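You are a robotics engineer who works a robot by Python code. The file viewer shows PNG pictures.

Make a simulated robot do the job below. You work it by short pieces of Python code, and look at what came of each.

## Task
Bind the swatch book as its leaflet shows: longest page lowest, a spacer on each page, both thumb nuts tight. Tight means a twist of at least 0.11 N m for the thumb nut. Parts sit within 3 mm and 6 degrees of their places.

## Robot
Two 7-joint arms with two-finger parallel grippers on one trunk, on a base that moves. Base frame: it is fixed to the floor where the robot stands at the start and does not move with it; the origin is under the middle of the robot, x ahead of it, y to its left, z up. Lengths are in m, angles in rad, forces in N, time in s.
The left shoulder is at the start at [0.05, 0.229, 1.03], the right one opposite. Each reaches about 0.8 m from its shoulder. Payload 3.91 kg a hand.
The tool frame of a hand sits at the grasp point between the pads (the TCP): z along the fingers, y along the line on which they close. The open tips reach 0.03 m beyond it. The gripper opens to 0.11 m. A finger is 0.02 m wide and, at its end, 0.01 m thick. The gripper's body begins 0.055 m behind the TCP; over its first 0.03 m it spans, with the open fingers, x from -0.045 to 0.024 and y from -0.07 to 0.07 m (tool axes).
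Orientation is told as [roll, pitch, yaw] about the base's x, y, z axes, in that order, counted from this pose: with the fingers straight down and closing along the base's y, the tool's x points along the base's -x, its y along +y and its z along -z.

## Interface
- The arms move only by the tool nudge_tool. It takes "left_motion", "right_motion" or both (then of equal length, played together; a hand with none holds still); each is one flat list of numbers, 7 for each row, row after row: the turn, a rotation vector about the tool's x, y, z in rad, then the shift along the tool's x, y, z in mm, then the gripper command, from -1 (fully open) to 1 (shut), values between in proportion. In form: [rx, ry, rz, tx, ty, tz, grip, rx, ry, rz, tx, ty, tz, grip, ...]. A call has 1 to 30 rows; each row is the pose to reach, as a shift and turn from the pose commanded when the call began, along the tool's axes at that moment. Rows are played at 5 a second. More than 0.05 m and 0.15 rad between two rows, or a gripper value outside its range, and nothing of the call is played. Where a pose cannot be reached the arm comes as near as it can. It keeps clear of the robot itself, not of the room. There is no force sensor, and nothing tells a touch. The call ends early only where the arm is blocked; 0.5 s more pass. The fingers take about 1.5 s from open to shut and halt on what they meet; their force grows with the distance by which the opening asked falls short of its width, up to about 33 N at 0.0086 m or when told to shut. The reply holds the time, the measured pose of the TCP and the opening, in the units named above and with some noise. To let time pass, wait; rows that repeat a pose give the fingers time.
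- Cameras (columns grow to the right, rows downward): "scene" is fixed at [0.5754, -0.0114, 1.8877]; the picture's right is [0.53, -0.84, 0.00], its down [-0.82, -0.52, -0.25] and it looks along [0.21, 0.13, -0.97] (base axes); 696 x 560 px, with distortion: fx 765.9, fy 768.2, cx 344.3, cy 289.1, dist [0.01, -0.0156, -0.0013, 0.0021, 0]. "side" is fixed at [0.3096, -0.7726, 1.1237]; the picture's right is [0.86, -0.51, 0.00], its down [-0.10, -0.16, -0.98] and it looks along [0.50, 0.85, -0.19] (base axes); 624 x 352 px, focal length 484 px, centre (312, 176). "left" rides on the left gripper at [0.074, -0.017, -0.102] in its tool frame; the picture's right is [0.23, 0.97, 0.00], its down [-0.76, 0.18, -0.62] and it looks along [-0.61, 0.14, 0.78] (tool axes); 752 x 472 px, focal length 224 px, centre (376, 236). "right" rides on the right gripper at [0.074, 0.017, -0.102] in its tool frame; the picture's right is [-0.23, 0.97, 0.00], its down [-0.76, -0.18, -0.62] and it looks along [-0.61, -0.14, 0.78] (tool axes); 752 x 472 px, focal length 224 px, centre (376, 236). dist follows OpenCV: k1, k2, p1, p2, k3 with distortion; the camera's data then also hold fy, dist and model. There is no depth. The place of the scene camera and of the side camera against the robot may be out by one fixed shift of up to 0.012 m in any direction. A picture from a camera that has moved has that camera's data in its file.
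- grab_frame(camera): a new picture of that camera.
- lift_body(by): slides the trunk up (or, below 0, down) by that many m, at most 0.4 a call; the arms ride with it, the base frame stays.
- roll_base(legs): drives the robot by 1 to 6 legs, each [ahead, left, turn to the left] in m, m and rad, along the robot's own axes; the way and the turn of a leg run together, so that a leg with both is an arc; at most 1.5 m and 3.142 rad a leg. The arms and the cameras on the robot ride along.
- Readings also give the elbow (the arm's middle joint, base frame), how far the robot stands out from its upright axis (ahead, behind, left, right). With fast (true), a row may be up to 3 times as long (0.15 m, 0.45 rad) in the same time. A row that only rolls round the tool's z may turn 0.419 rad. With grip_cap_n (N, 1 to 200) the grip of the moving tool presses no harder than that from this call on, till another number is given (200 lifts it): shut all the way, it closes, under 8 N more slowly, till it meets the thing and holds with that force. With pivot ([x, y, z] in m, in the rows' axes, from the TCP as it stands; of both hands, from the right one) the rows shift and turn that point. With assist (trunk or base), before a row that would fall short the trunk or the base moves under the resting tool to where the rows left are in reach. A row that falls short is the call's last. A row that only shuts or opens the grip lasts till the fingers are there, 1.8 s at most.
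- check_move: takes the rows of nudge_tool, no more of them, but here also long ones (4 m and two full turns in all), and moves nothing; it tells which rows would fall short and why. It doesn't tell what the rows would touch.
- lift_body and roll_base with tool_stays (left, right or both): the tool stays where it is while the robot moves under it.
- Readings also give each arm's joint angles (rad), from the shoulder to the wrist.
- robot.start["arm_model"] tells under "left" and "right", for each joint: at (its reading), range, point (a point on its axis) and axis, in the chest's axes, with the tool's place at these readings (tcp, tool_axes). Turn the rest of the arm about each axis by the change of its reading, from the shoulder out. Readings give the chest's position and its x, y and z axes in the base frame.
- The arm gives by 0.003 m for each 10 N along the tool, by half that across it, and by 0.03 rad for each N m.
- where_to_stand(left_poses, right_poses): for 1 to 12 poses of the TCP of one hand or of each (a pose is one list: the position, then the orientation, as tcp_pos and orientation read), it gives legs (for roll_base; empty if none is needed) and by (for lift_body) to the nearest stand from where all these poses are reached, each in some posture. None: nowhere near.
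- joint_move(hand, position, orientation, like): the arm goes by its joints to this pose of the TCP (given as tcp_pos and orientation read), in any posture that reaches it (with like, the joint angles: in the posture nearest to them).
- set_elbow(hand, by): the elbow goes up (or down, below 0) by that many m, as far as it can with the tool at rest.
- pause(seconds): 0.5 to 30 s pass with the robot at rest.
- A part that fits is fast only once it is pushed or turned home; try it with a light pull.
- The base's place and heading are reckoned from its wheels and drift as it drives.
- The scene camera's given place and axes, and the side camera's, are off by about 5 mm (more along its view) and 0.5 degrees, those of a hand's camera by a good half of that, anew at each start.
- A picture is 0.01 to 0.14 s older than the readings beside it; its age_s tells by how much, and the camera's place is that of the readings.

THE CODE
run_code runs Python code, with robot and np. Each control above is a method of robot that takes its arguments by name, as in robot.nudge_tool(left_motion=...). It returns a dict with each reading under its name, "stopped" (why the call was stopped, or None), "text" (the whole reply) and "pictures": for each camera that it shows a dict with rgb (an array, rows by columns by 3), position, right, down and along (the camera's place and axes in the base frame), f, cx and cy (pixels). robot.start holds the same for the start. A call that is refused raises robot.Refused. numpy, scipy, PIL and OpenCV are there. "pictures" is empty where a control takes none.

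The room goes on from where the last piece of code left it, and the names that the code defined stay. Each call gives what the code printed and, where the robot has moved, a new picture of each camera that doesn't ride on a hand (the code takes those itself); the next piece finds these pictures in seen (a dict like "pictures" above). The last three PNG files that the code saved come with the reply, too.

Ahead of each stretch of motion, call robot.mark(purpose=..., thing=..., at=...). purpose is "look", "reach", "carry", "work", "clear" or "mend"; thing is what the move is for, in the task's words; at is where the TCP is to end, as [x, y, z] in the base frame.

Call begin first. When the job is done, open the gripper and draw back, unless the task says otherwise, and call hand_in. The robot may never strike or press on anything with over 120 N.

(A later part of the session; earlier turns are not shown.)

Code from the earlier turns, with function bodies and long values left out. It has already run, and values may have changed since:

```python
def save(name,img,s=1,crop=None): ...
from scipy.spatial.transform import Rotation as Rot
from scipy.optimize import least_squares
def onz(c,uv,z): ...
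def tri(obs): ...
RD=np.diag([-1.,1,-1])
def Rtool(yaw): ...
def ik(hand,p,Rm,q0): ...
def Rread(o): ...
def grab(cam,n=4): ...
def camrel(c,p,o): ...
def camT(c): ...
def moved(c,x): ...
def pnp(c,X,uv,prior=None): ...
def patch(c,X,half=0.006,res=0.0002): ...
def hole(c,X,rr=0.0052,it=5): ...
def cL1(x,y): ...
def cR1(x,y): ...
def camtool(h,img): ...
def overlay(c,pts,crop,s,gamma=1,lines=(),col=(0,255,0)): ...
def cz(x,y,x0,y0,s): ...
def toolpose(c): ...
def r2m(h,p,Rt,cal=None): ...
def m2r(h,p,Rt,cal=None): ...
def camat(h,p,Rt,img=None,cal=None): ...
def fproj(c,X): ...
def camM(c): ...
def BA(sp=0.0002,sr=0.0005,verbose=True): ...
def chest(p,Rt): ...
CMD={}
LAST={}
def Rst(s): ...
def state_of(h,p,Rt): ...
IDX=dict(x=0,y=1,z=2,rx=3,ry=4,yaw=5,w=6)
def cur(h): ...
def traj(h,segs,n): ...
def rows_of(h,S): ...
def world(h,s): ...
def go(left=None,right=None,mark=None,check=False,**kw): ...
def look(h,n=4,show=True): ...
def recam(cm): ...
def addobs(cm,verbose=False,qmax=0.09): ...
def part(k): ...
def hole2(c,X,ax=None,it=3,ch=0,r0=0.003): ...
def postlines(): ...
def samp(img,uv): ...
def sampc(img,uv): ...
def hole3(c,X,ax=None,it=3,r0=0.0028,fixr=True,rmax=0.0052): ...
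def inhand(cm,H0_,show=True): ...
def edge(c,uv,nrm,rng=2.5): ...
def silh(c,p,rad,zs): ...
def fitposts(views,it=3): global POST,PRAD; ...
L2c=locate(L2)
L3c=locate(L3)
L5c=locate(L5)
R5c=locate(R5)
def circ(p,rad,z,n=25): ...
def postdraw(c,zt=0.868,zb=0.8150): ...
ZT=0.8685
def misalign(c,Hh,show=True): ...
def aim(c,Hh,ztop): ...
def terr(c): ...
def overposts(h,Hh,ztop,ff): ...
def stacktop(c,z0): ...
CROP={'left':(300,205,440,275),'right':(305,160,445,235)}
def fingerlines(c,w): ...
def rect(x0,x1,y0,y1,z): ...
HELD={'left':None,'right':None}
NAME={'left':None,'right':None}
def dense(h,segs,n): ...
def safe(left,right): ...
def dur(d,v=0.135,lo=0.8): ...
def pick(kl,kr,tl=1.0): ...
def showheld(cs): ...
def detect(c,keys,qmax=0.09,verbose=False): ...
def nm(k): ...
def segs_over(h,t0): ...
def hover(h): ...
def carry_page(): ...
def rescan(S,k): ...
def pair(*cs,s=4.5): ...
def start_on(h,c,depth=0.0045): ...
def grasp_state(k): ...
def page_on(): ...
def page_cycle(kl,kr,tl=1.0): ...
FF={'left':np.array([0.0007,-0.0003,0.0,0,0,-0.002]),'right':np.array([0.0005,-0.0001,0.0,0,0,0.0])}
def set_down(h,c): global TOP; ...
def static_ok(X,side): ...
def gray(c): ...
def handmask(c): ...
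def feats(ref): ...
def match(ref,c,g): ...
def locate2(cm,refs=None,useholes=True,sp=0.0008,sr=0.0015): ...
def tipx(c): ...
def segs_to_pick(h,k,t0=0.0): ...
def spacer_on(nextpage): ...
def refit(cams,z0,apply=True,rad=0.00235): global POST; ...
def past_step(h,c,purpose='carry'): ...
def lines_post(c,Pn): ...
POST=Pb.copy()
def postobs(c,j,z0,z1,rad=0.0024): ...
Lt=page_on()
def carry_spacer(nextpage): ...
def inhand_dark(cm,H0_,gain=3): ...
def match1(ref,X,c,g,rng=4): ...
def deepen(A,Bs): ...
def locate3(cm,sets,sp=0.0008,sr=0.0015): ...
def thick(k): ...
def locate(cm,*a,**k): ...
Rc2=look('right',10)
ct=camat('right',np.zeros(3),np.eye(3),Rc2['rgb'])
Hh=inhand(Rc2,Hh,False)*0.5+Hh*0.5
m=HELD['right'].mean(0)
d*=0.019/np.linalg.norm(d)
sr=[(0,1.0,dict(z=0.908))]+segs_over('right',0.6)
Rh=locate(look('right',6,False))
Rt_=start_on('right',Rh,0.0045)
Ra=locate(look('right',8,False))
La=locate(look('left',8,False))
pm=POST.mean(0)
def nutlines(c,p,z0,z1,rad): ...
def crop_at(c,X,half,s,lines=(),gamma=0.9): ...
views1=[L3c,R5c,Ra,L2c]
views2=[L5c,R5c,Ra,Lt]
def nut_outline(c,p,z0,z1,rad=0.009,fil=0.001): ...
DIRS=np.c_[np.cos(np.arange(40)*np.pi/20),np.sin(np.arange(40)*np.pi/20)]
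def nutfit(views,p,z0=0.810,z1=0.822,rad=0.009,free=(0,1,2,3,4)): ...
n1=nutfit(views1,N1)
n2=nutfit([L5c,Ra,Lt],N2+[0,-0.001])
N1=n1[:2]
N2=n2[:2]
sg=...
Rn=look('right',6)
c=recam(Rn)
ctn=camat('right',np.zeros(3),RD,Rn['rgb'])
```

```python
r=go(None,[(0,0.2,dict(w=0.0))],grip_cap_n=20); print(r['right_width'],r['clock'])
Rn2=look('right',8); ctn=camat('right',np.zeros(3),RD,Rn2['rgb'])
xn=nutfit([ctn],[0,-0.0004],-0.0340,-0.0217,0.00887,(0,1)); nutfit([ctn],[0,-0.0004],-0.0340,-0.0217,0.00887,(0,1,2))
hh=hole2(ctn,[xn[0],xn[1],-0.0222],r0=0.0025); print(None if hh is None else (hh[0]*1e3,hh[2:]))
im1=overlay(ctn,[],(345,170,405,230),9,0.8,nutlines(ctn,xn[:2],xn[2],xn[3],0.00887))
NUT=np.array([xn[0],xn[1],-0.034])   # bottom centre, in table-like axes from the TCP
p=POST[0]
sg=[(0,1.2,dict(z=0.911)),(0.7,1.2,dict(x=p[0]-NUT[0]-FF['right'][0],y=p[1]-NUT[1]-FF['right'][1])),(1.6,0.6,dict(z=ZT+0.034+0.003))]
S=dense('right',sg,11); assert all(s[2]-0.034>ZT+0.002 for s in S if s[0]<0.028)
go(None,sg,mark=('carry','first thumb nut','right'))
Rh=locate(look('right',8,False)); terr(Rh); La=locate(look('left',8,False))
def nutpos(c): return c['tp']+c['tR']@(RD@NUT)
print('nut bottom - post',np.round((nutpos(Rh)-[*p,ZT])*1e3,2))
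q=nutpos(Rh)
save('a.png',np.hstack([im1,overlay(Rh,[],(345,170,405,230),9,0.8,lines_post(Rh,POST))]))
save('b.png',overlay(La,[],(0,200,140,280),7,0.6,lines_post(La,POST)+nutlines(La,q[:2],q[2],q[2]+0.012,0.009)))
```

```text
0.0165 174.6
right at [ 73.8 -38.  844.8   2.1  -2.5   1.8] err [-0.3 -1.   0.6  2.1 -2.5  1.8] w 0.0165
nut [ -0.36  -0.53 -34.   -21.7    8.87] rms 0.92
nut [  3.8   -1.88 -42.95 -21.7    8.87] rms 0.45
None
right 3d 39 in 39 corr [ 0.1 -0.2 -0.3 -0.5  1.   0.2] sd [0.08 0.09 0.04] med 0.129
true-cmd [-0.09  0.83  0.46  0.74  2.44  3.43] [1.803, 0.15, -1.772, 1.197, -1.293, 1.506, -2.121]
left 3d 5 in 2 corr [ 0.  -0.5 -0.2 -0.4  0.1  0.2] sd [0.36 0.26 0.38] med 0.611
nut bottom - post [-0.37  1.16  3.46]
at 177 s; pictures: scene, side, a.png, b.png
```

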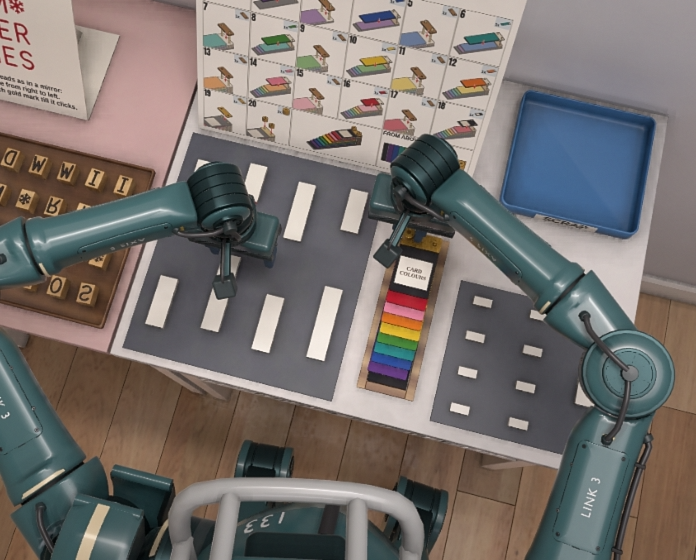

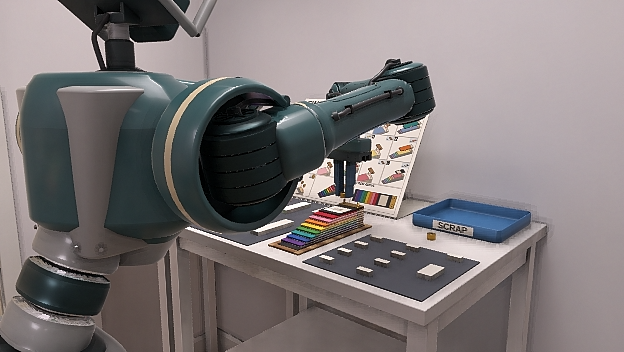

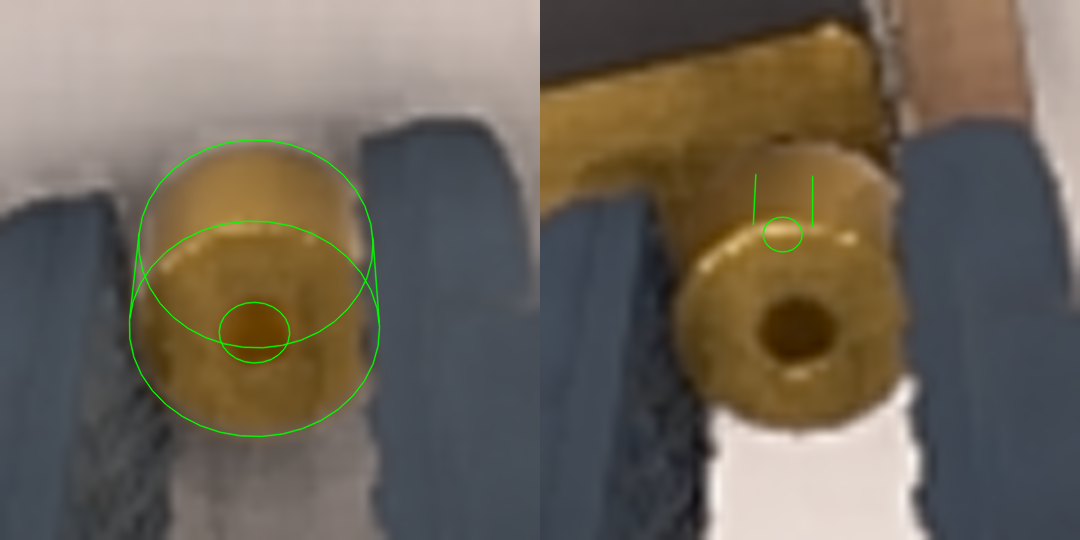

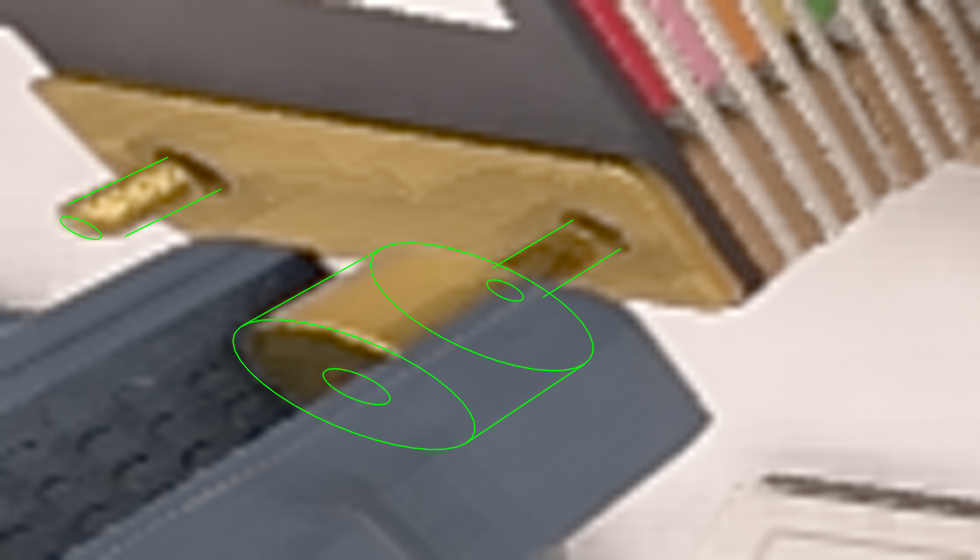

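```python
def nutbore(cm,z=-0.0222):
    ctn=camat('right',np.zeros(3),RD,cm['rgb']); hh=hole2(ctn,[0,-0.0004,z],r0=0.0026); print('bore',np.round(hh[0]*1e3,2),hh[2:]); return hh[0]
b=nutbore(Rh); NUT=np.array([b[0],b[1],-0.034])
e=nutpos(Rh)-[*p,ZT]; print(e*1e3); s=cur('right')
ee=e[:2]+0.6*(FF['right'][:2]-(Rh['tp'][:2]-s[:2]))
go(None,[(0,0.4,dict(x=s[0]-ee[0],y=s[1]-ee[1])),(0,0.6,dict(z=s[2]-e[2]+0.0007))],mark=('carry','first thumb nut','right'))
Rh=locate(look('right',6,False)); terr(Rh); print('nut bottom - post',np.round((nutpos(Rh)-[*p,ZT])*1e3,2)); nutbore(Rh)
```

```text
bore [ -0.25  -0.33 -22.2 ] (0.08357075540616185, np.float64(0.005416975335650976), 36)
[-0.2575  1.3535  3.4606]
right 3d 38 in 37 corr [ 1.3 -0.2 -1.3  0.6  0.4  0. ] sd [0.08 0.08 0.04] med 0.108
true-cmd [-0.02  0.48  0.03  0.32  2.17  3.81] [1.799, 0.154, -1.773, 1.201, -1.297, 1.501, -2.121]
nut bottom - post [-0.09  0.32  0.27]
bore [ -0.22  -0.33 -22.2 ] (0.07914321128371607, np.float64(0.0054085836579457315), 36)
at 178 s; pictures: scene, side
```

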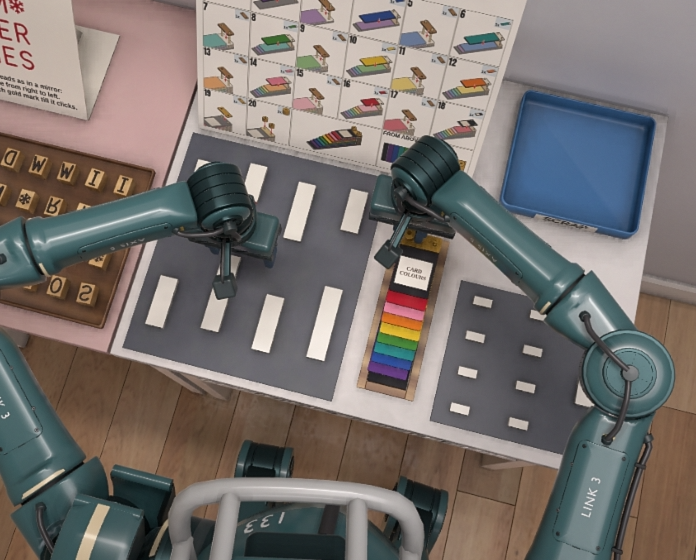

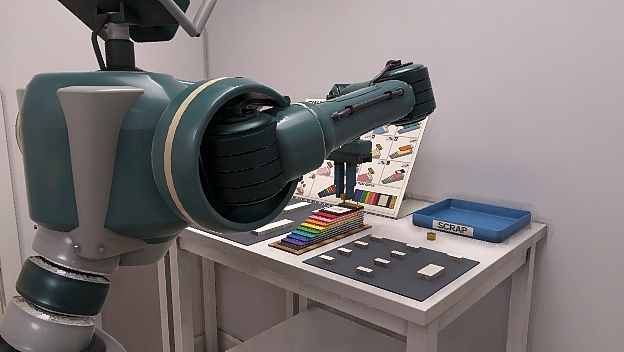

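```python
s=cur('right')
go(None,[(0,0.6,dict(z=s[2]-0.0035,y=s[1]-0.0001))],mark=('work','first thumb nut','right'))
Rh=locate(look('right',6,False)); terr(Rh); print('nut bottom - post',np.round((nutpos(Rh)-[*p,ZT])*1e3,2)); nutbore(Rh); print(LAST['r']['text'])
SS=go(None,[(0,3.4,dict(yaw=-5.2,lin=1))],check=True)
La=locate(look('left',8,False)); q=nutpos(Rh)
save('b.png',overlay(La,[],(0,200,140,280),7,0.6,nutlines(La,q[:2],q[2],q[2]+0.012,0.009)))
```

```text
right 3d 38 in 38 corr [ 0.5 -0.   0.2 -0.1 -0.4 -0.1] sd [0.07 0.08 0.04] med 0.104
true-cmd [ 0.09  0.4  -0.81  0.91  3.62  3.87] [1.792, 0.155, -1.777, 1.204, -1.302, 1.494, -2.121]
nut bottom - post [-0.03  0.16 -4.07]
bore [ -0.29  -0.36 -22.2 ] (0.07146123441116872, np.float64(0.005441722955906862), 36)
clock: 178.9
left_tcp_pos: [0.7599, 0.2803, 0.8855]
left_orientation: [0.006, 0.001, 0.304]
left_width: 0.0662
left_joint angles: [1.899, 0.824, -1.84, 1.859, -1.368, 1.491, -2.154]
left_elbow: [0.5133, 0.4522, 1.0984]
right_tcp_pos: [0.9039, 0.0995, 0.8862]
right_orientation: [0.003, 0.005, 0.305]
right_width: 0.0165
right_joint angles: [1.792, 0.155, -1.777, 1.204, -1.302, 1.494, -2.121]
right_elbow: [0.8142, -0.1873, 1.0971]
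right joints allow a turn about the tool's z of: [5.411, -0.873]
trunk travel left (down, up): [-0.25, 0.253]
robot x, y, heading: [0.3985, -0.0504, 0.313]
stands out: [0.574, 0.295, 0.511, 0.325]
chest position: [0.4005, -0.05, 1.0295]
chest axes: [[0.9518, 0.3066, -0.0002], [-0.3066, 0.9518, 0.0], [0.0002, 0.0, 1.0]]
right hand would fall short: row 11, 12, 13, 14, 15, 16, 17 (row 11: joint 7 at its end (1 is at the shoulder); short by 0.002 m and 1.99 rad; another posture of the arm reaches the last pose; with assist the robot looks for a place from which the rows are in reach)
left 3d 5 in 2 corr [ 0.  -0.5 -0.3 -0.4  0.1  0.2] sd [0.35 0.26 0.37] med 0.609
at 179 s; pictures: scene, side, b.png
```

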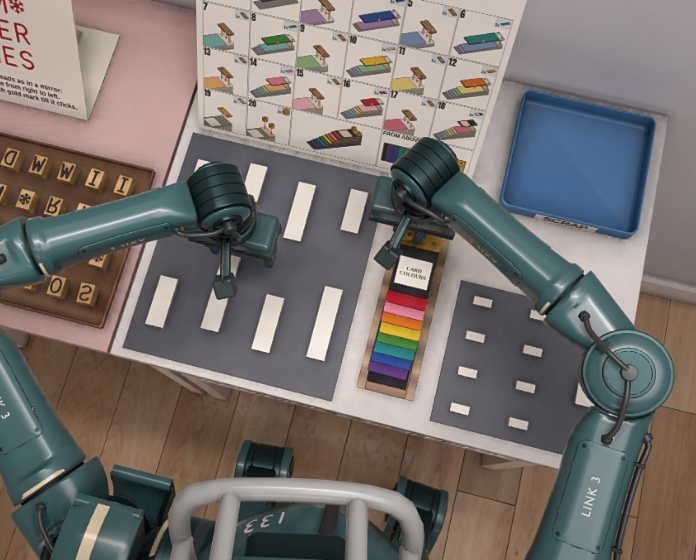

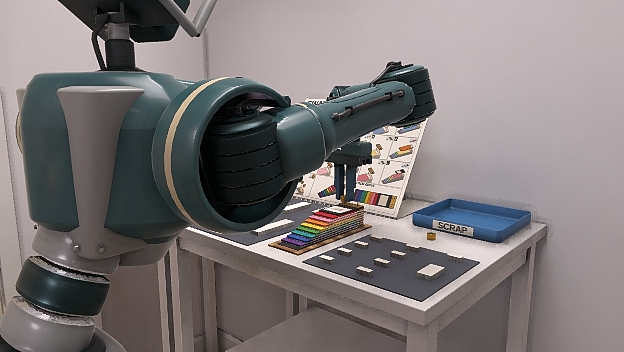

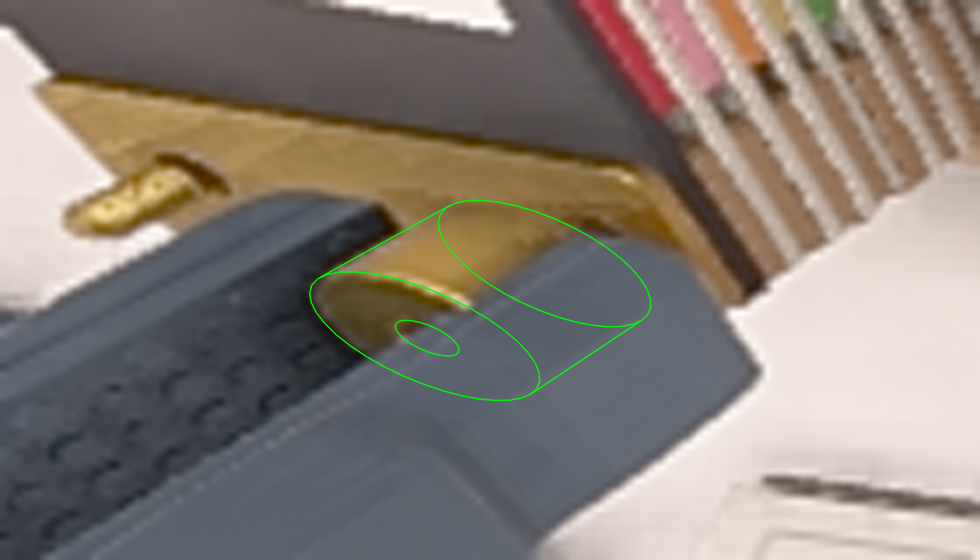

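```python
def rows_of(h,S):
    p0,R0_=CMD[h]; out=[]; prev=np.zeros(3)
    for s in S:
        p,Rt=m2r(h,s[:3],Rst(s)); v=Rot.from_matrix(R0_.T@Rt).as_rotvec(); n=np.linalg.norm(v)
        if n>1e-9:
            c=[v*(1+2*np.pi*k/n) for k in(-1,0,1)]; v=min(c,key=lambda a:np.linalg.norm(a-prev))
        prev=v; out+=list(v)+list(1e3*R0_.T@(p-p0))+[float(np.clip(1-2*s[6]/0.11,-1,1))]
    return [float(a) for a in out]
s=cur('right'); print(s)
go(None,[(0,0.6,dict(z=s[2]-0.003))],mark=('work','first thumb nut','right'))
Rh=locate(look('right',6,False)); terr(Rh); print('nut bottom - post',np.round((nutpos(Rh)-[*p,ZT])*1e3,2)); nutbore(Rh)
SS=go(None,[(0,3.4,dict(yaw=-5.2,lin=1))],check=True)
```

```text
[0.0018 0.0185 0.8992 0.     0.     0.     0.    ]
right 3d 38 in 38 corr [ 0.6 -0.   0.2 -0.8 -0.6 -0.2] sd [0.07 0.08 0.04] med 0.133
true-cmd [0.06 0.39 2.15 1.43 2.74 3.88] [1.791, 0.155, -1.777, 1.204, -1.302, 1.492, -2.121]
nut bottom - post [-0.03  0.16 -4.11]
bore [ -0.26  -0.37 -22.2 ] (0.06435361817131618, np.float64(0.005452814161952666), 36)
every row is in reach
at 180 s; pictures: scene, side
```

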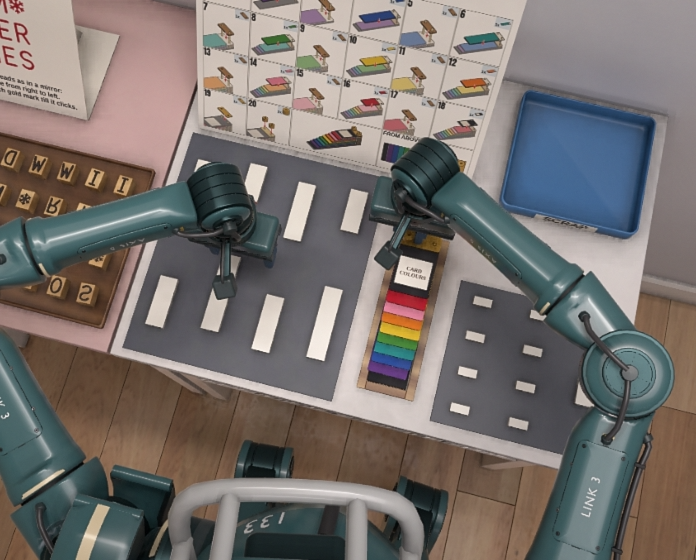

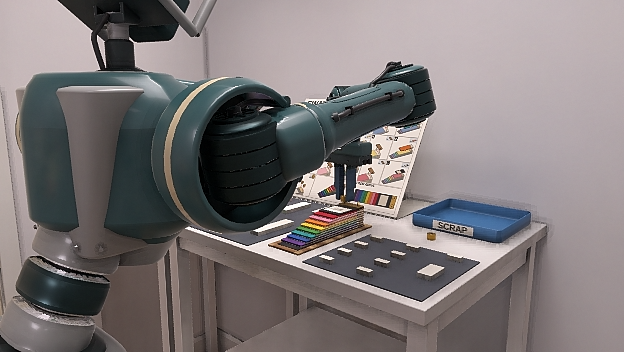

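```python
def traj(h,segs,n):
    s0=cur(h); t=(np.arange(n)+1)*0.2; S=np.tile(s0,(n,1)); last=s0.copy()
    for t0,T,d in segs:
        u=np.clip((t-t0)/T,0,1); k=0.5-0.5*np.cos(np.pi*u)
        if d.get('lin'):
            a=min(0.5,0.4/T); k=np.where(u<a,u*u/(2*a),np.where(u>1-a,(1-a)-(1-u)**2/(2*a),u-a/2))/(1-a)
        for key,v in d.items():
            if key=='lin': continue
            i=IDX[key]; S[:,i]+=(v-last[i])*k; last[i]=v
    return S
def Tturn(a,rate=1.95): return 0.2*np.ceil((abs(a)/rate+0.4)/0.2)
s=cur('right')
try:
    r=go(None,[(0,Tturn(5.25),dict(yaw=-5.25,z=s[2]-0.0006,lin=1))],mark=('work','first thumb nut','right'))
    print(r['text'])
except robot.Refused as ex: print('refused',ex)
Rh=locate(look('right',6,False)); terr(Rh); print('nut bottom - post',np.round((nutpos(Rh)-[*p,ZT])*1e3,2)); nutbore(Rh)
La=locate(look('left',8,False)); q=nutpos(Rh)
save('a.png',overlay(Rh,Rh.get('X',[]),(0,0,752,330),1.3))
save('b.png',overlay(La,[],(0,200,140,280),7,0.6,nutlines(La,q[:2],q[2],q[2]+0.012,0.009)))
```

```text
clock: 183.3
left_tcp_pos: [0.7597, 0.2804, 0.8857]
left_orientation: [0.006, 0.001, 0.304]
left_width: 0.0662
left_joint angles: [1.899, 0.824, -1.84, 1.859, -1.368, 1.491, -2.154]
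left_elbow: [0.5181, 0.452, 1.0971]
right_tcp_pos: [0.9043, 0.0994, 0.8847]
right_orientation: [0.0, -0.005, 1.335]
right_width: 0.0166
right_joint angles: [2.087, 0.007, -2.304, 1.21, -0.771, 1.189, 2.96]
right_elbow: [0.7762, -0.1558, 1.1698]
right joints allow a turn about the tool's z of: [0.175, -6.109]
trunk travel left (down, up): [-0.25, 0.253]
robot x, y, heading: [0.3985, -0.0504, 0.313]
stands out: [0.587, 0.295, 0.511, 0.295]
chest position: [0.4002, -0.0499, 1.0297]
chest axes: [[0.9518, 0.3066, 0.0002], [-0.3066, 0.9518, -0.0002], [-0.0002, 0.0001, 1.0]]
right 3d 4 in 4 corr [ 0.7 -1.3 -0.4 -0.9 -0.2  1.8] sd [0.16 0.19 0.22] med 0.143
true-cmd [ 0.29 -0.25  1.66 -1.3  -3.38  0.66] [2.087, 0.007, -2.304, 1.21, -0.771, 1.189, 2.96]
nut bottom - post [ 0.79 -0.5  -5.2 ]
bore [  0.34  -0.44 -22.2 ] (0.16856875371691712, np.float64(0.00516973330838945), 36)
left 3d 5 in 2 corr [-0.1 -0.4 -0.1 -0.5  0.1  0.3] sd [0.38 0.27 0.4 ] med 0.616
at 183 s; pictures: scene, side, a.png, b.png
```

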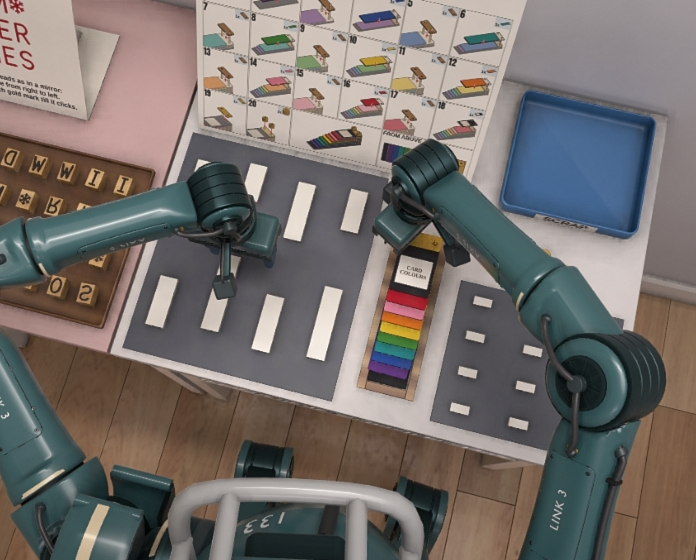

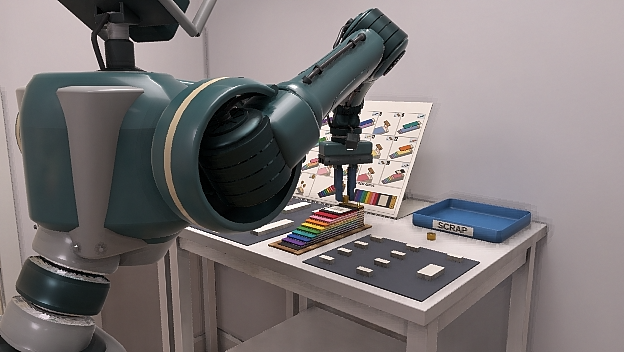

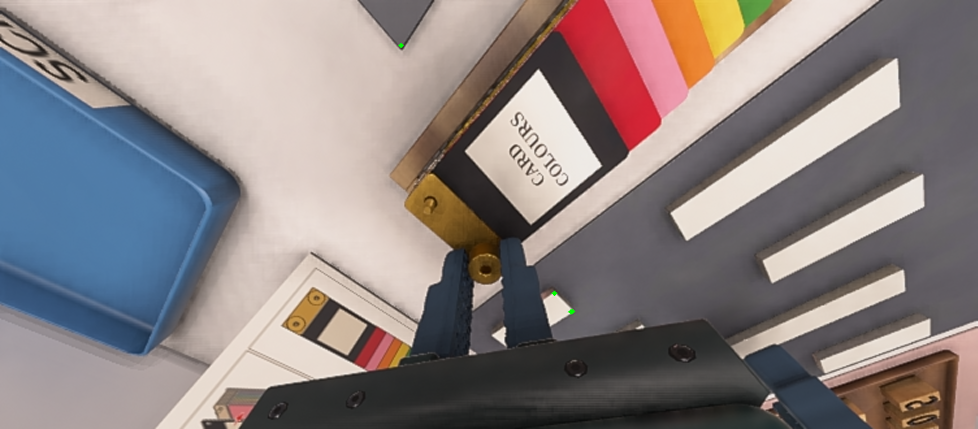

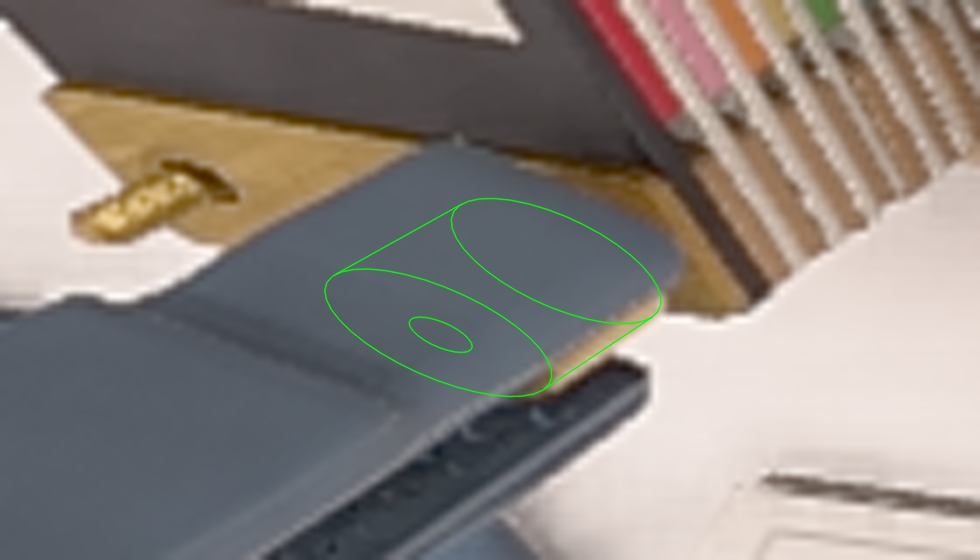

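```python
s=cur('right')
r=go(None,[(0,0.4,dict(w=0.027,z=s[2]+0.0015)),(0.4,Tturn(5.25),dict(yaw=0,lin=1))],mark=('work','first thumb nut','right'))
Rh=locate(look('right',8,False)); terr(Rh); La=locate(look('left',8,False)); print(r['right_width'])
def bore_map(c,p,z):
    hh=hole2(c,[p[0],p[1],z],r0=0.0026); return hh[0]
bb=bore_map(Rh,p,0.8755); print('bore at z 875.5',bb*1e3,'post',p*1e3)
save('a.png',overlay(Rh,[],(320,165,430,225),10,0.8,lines_post(Rh,POST)+nutlines(Rh,bb[:2],0.8635,0.8755,0.009)))
save('b.png',overlay(La,[],(0,200,140,280),7,0.6,lines_post(La,POST[1:])+nutlines(La,bb[:2],0.8635,0.8755,0.009)))
```

```text
right 3d 39 in 39 corr [ 0.2 -0.7 -0.9  0.7  0.1 -3.3] sd [0.07 0.08 0.04] med 0.109
true-cmd [ 0.06 -0.68  0.58  2.19 -2.55  0.09] [1.765, 0.166, -1.733, 1.213, -1.347, 1.515, -2.108]
left 3d 5 in 2 corr [-0.  -0.5 -0.2 -0.5  0.1  0.3] sd [0.36 0.26 0.38] med 0.628
0.0266
bore at z 875.5 [  2.4869  18.2002 875.5   ] post [ 1.568  18.3943]
at 187 s; pictures: scene, side, a.png, b.png
```

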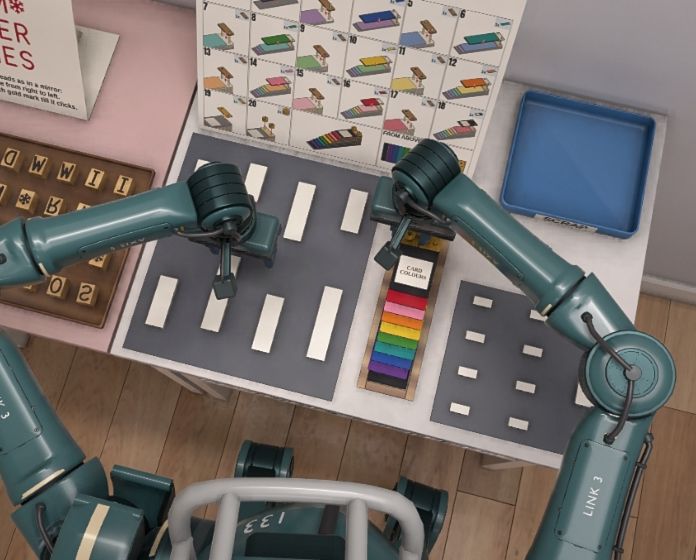

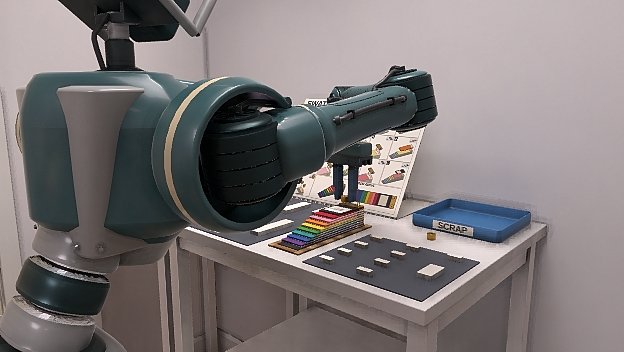

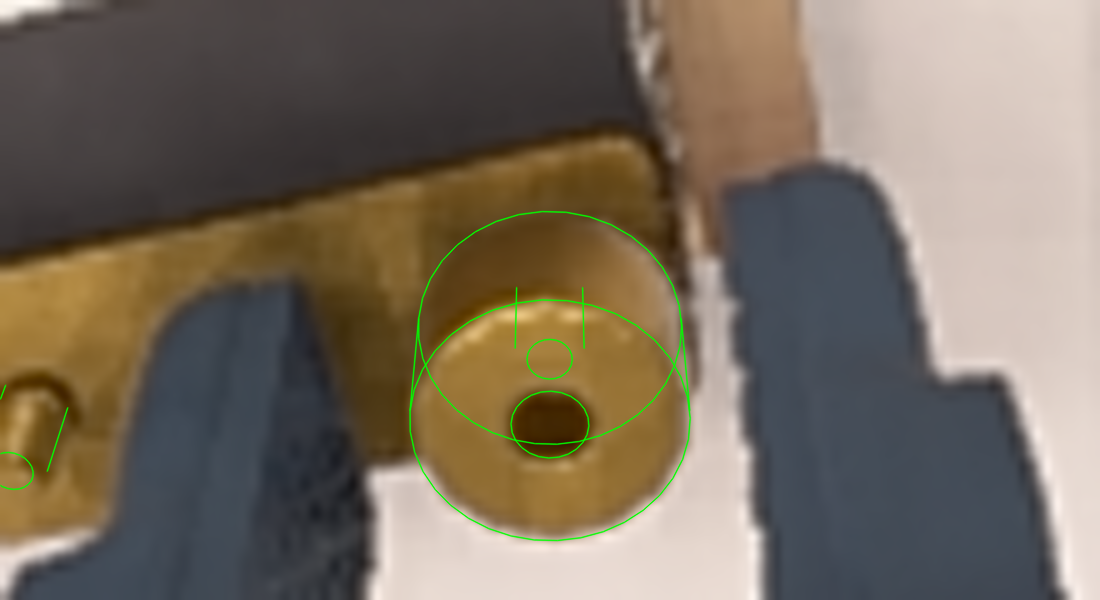

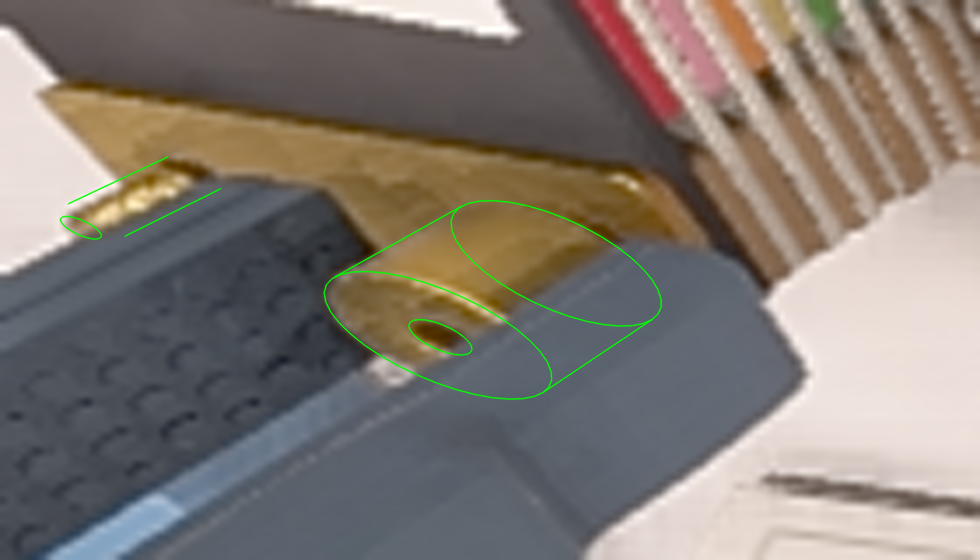

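```python
def bore_tri(Rh,La,guess):
    a=hole2(Rh,guess,r0=0.0026); b=hole2(La,a[0],r0=0.0026)
    if b is None: print('left misses the bore',np.round(a[0]*1e3,2)); return a[0]
    X,res=tri([(Rh,a[1]),(La,b[1])]); print('bore',np.round(X*1e3,2),res); return X
B=bore_tri(Rh,La,bb); HIST=[(5.25,B)]
PITCH=0.001; YHI=0.55; YLO=-4.85
def stroke(thing,back_to,lo=YLO,follow=True,xy=None):
    s=cur('right'); a=s[5]-lo; dz=PITCH*a/(2*np.pi) if follow else 0
    go(None,[(0,0.2,dict(w=0.0))],mark=('work',thing,'right')); w=LAST['r']['right_width']; assert 0.015<w<0.019,w
    r=go(None,[(0,Tturn(a),dict(yaw=lo,z=s[2]-dz-0.0005,lin=1))]); c=look('right',3,False)
    print('stroke',round(a,2),'w',w,r['right_width'],'end err',np.round((c['s']-cur('right')[:6])*1e3,1),r['right_joint angles'])
    if back_to is not None:
        d=dict(yaw=back_to,lin=1)
        if xy is not None: d.update(x=xy[0],y=xy[1])
        go(None,[(0,0.4,dict(w=0.027,z=s[2]-dz)),(0.4,Tturn(back_to-lo),d)])
    return a,c
tot=5.25
a,c=stroke('first thumb nut',YHI,xy=(0.0022,0.0184)); tot+=a
a,c=stroke('first thumb nut',0.0); tot+=a
Rh=locate(look('right',8,False)); terr(Rh); La=locate(look('left',8,False))
B=bore_tri(Rh,La,B-[0,0,0.0017]); HIST.append((tot,B)); print(tot,Rh['tp'])
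save('b.png',overlay(La,[],(0,200,140,280),7,0.6,nutlines(La,B[:2],B[2]-0.012,B[2],0.009)))
```

```text
bore [  2.34  18.13 875.43] [array([-0.15, -0.23]), array([0.12, 0.23])]
stroke 4.85 w 0.0168 0.0165 end err [ 0.3 -0.7  1.1 -0.6 -0.3 -2. ] [2.046, 0.037, -2.231, 1.208, -0.857, 1.23, 2.597]
stroke 5.4 w 0.0169 0.0169 end err [ 0.7  1.3  0.  -5.3 -3.3 -2.9] [2.039, 0.047, -2.217, 1.216, -0.876, 1.229, 2.609]
right 3d 39 in 38 corr [-0.   1.2 -0.2  2.   0.1 -0.7] sd [0.07 0.08 0.04] med 0.107
true-cmd [-0.18 -0.13 -0.05  4.75 -3.48 -0.09] [1.763, 0.166, -1.735, 1.215, -1.347, 1.51, -2.107]
left 3d 5 in 2 corr [-0.1 -0.4 -0.2 -0.4  0.1  0.2] sd [0.36 0.26 0.37] med 0.579
bore [  2.76  16.93 873.95] [array([-0.08, -0.12]), array([0.06, 0.12])]
15.5 [0.002  0.0183 0.8955]
at 205 s; pictures: scene, side, b.png
```

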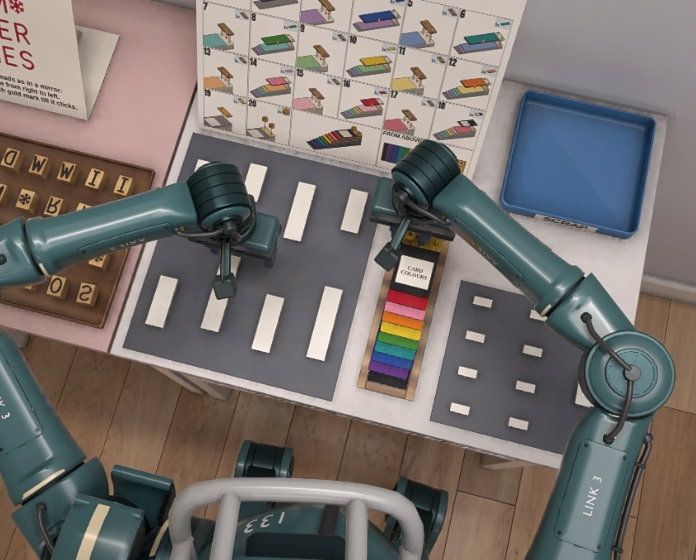

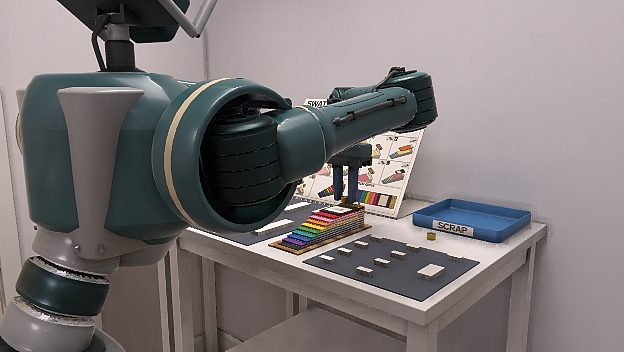

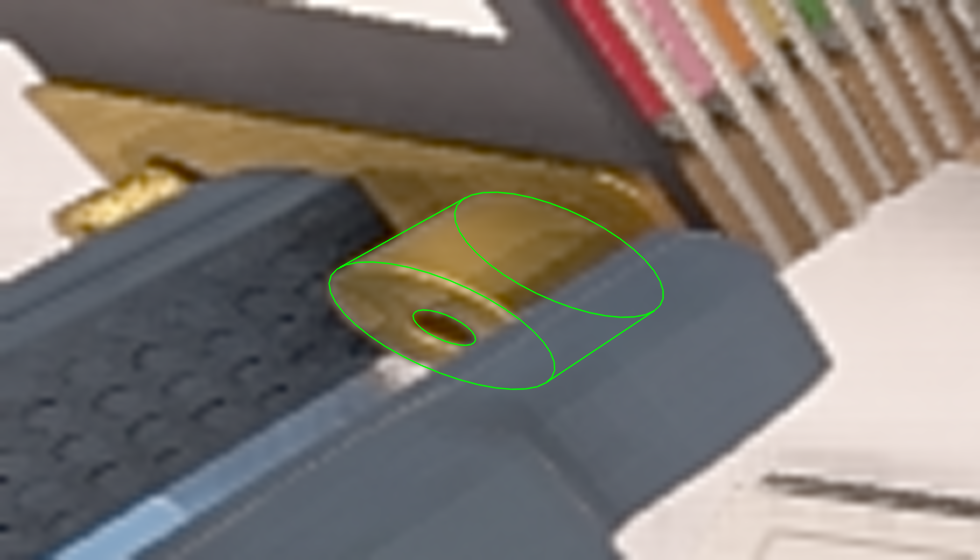

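```python
PITCH=0.00095
for back in(YHI,YHI,0.0):
    a,c=stroke('first thumb nut',back,xy=(0.0023,0.018)); tot+=a
Rh=locate(look('right',8,False)); terr(Rh); La=locate(look('left',8,False))
B=bore_tri(Rh,La,B-[0,0,0.0023]); HIST.append((tot,B)); print(tot,Rh['tp'])
save('b.png',overlay(La,[],(0,200,140,280),7,0.6))
```

```text
stroke 4.85 w 0.0172 0.0172 end err [ 0.3  0.9  1.3 -0.8 -0.9 -6. ] [2.03, 0.047, -2.201, 1.208, -0.888, 1.246, 2.615]
stroke 5.4 w 0.0165 0.0165 end err [ 0.2 -2.6  1.   0.7  7.1  1.4] [2.019, 0.058, -2.189, 1.213, -0.913, 1.253, 2.615]
stroke 5.4 w 0.0171 0.0164 end err [-0.3 -0.4 -0.7  0.1  2.7 -2.7] [2.019, 0.056, -2.194, 1.213, -0.908, 1.244, 2.618]
right 3d 38 in 37 corr [ 0.2 -1.3  0.9  0.4  0.3 -2.6] sd [0.06 0.08 0.04] med 0.12
true-cmd [ 0.33 -1.08 -0.27  2.81 -1.67  2.24] [1.749, 0.169, -1.723, 1.213, -1.363, 1.517, -2.108]
left 3d 5 in 2 corr [-0.  -0.5 -0.2 -0.5  0.1  0.3] sd [0.36 0.26 0.38] med 0.63
left misses the bore [  3.48  18.05 871.65]
31.15 [0.0026 0.0169 0.8929]
at 232 s; pictures: scene, side, b.png
```

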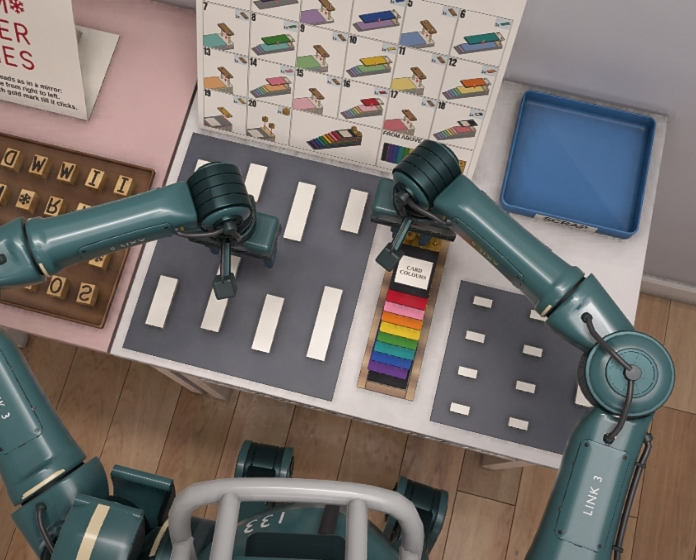

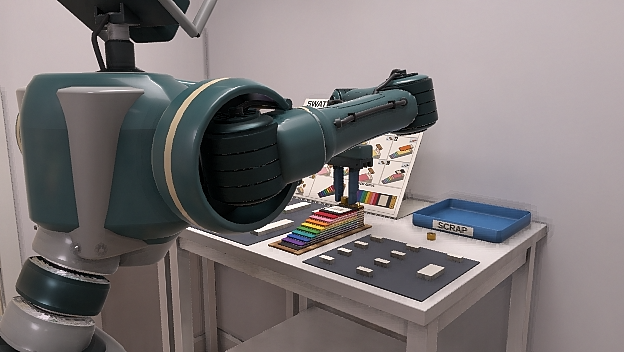

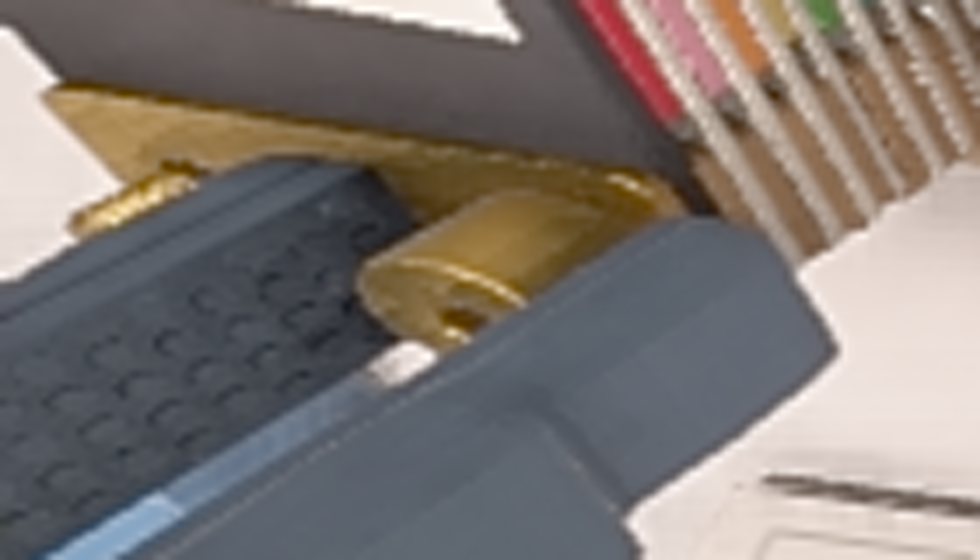

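```python
def nut_height(Rh,La,z0,show=True):
    a=hole2(Rh,[*z0[:2],z0[2]],r0=0.0026)
    def at(z): return onz(Rh,a[1],z)
    z=z0[2]
    for it in range(3):
        X=at(z); U=nut_outline(La,X[:2],X[2]+0.0002-0.012,X[2]+0.0002,0.00887); k=np.arange(17,24); D=DIRS[k]
        pts=U[(U@D.T).argmax(0)]; off,g=edge(La,pts,D,2.5); m=(pts*D).sum(1)+off
        f=lambda zz:(nut_outline(La,at(zz[0])[:2],zz[0]+0.0002-0.012,zz[0]+0.0002,0.00887)@D.T).max(0)-m
        s=least_squares(f,[z],x_scale=1e-3,loss='soft_l1',f_scale=0.2); z=s.x[0]
    X=at(z); print('bore by rim',np.round(X*1e3,2),np.round(s.fun,2)); return X
B=nut_height(Rh,La,np.array([0.003,0.018,0.8725]))
print(tri([(Rh,hole2(Rh,B,r0=0.0026)[1]),(La,cz(468,322,0,200,7))]))
save('b.png',overlay(La,[],(30,210,120,270),10,0.6,nutlines(La,B[:2],B[2]-0.0118,B[2]+0.0002,0.009)))
save('a.png',overlay(Rh,[],(320,165,430,225),9,0.8))
```

```text
bore by rim [  2.46  18.27 873.33] [ 0.1  -0.09 -0.08 -0.04 -0.01  0.07  0.08]
(array([0.0026, 0.0182, 0.8729]), [array([-0.04, -0.07]), array([0.03, 0.06])])
at 232 s; pictures: b.png, a.png
```

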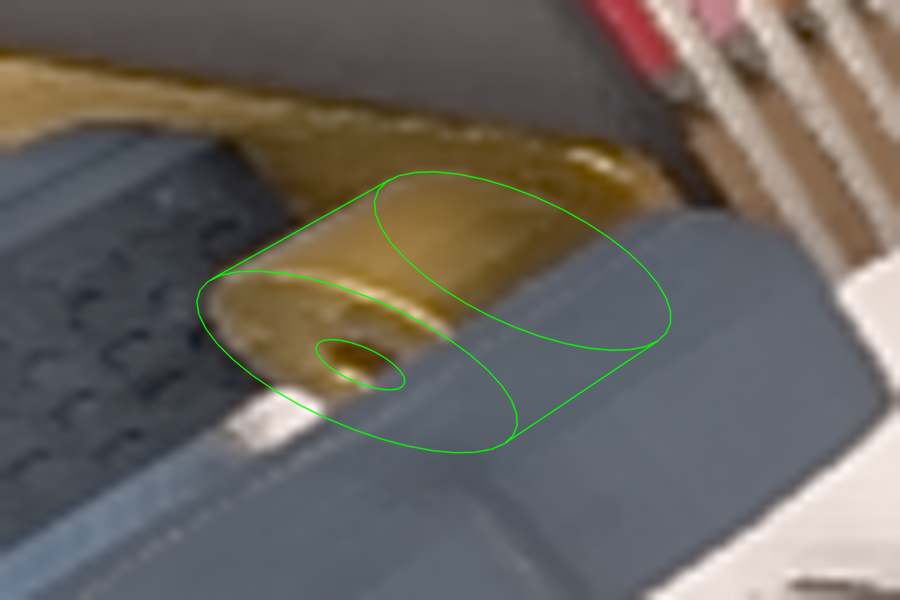

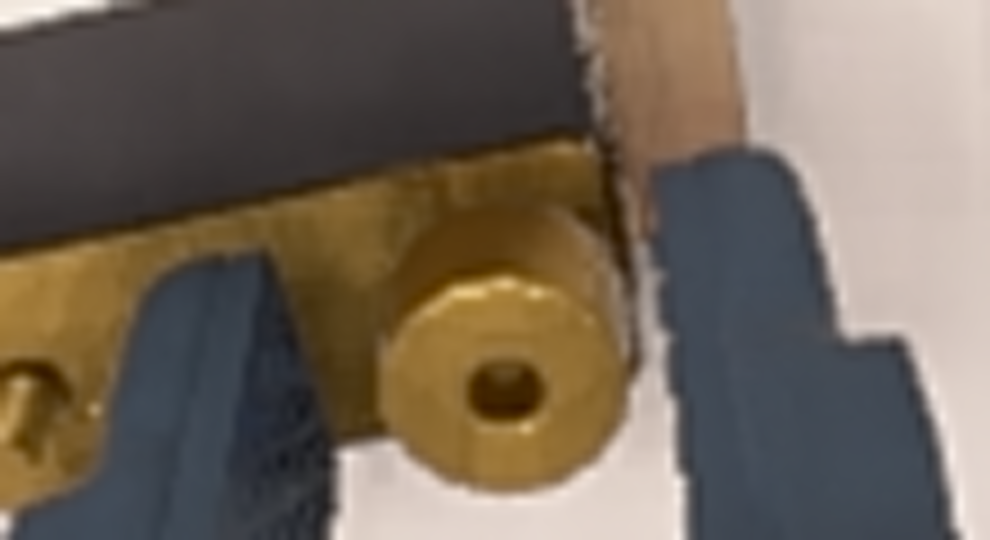

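```python
def spring(thing,lo,cap=None):
    s=cur('right'); kw={} if cap is None else dict(grip_cap_n=cap)
    go(None,[(0,0.2,dict(w=0.0))],mark=('work',thing,'right'),**kw)
    r=go(None,[(0,Tturn(s[5]-lo,1.2),dict(yaw=lo,lin=1))]); q1=r['right_joint angles']
    A=locate(look('right',8,False)); terr(A)
    r=go(None,[(0,0.2,dict(w=0.027))]); q2=r['right_joint angles']
    Bq=look('right',8,False); Bq['rp'],Bq['rR']=m2r('right',A['tp'],A['tR']); A.pop('feats',None)
    Bc=locate2(Bq,[A],False,0.002,0.02); d=Rot.from_matrix(Bc['tR']@A['tR'].T).as_rotvec()
    print('spring-back mrad',np.round(d*1e3,2),'shift',np.round((Bc['tp']-A['tp'])*1e3,2),'-> twist %.3f Nm'%(-d[2]/0.03),q1,q2); return A,Bc
s=cur('right'); go(None,[(0,0.2,dict(z=s[2]+0.001,y=s[1]+0.0005))],mark=('work','first thumb nut','right'))
A,Bc=spring('first thumb nut',-0.7)
La=locate(look('left',8,False))
save('a.png',np.hstack([overlay(A,[],(320,165,430,225),6,0.8),overlay(Bc,[],(320,165,430,225),6,0.8)]))
save('b.png',overlay(La,[],(30,210,120,270),10,0.6))
```

```text
right 3d 20 in 20 corr [ 0.9  1.  -0.8  0.4 -0.2  0.1] sd [0.11 0.12 0.08] med 0.175
true-cmd [ 0.6  -0.24 -0.21  0.59 -2.7   3.06] [1.778, 0.161, -1.772, 1.211, -1.321, 1.491, -1.414]
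right n 0 + 49 in 46 corr [-0.2  1.   0.  -0.3 -0.2 -2. ] sd [0.05 0.05 0.05] med 0.069
spring-back mrad [-0.28 -0.17 -2.05] shift [-0.22  1.01  0.  ] -> twist 0.068 Nm [1.778, 0.161, -1.772, 1.211, -1.321, 1.491, -1.414] [1.778, 0.157, -1.772, 1.21, -1.321, 1.491, -1.412]
left 3d 5 in 2 corr [-0.1 -0.5 -0.2 -0.5  0.1  0.3] sd [0.37 0.26 0.38] med 0.634
at 236 s; pictures: scene, side, a.png, b.png
```

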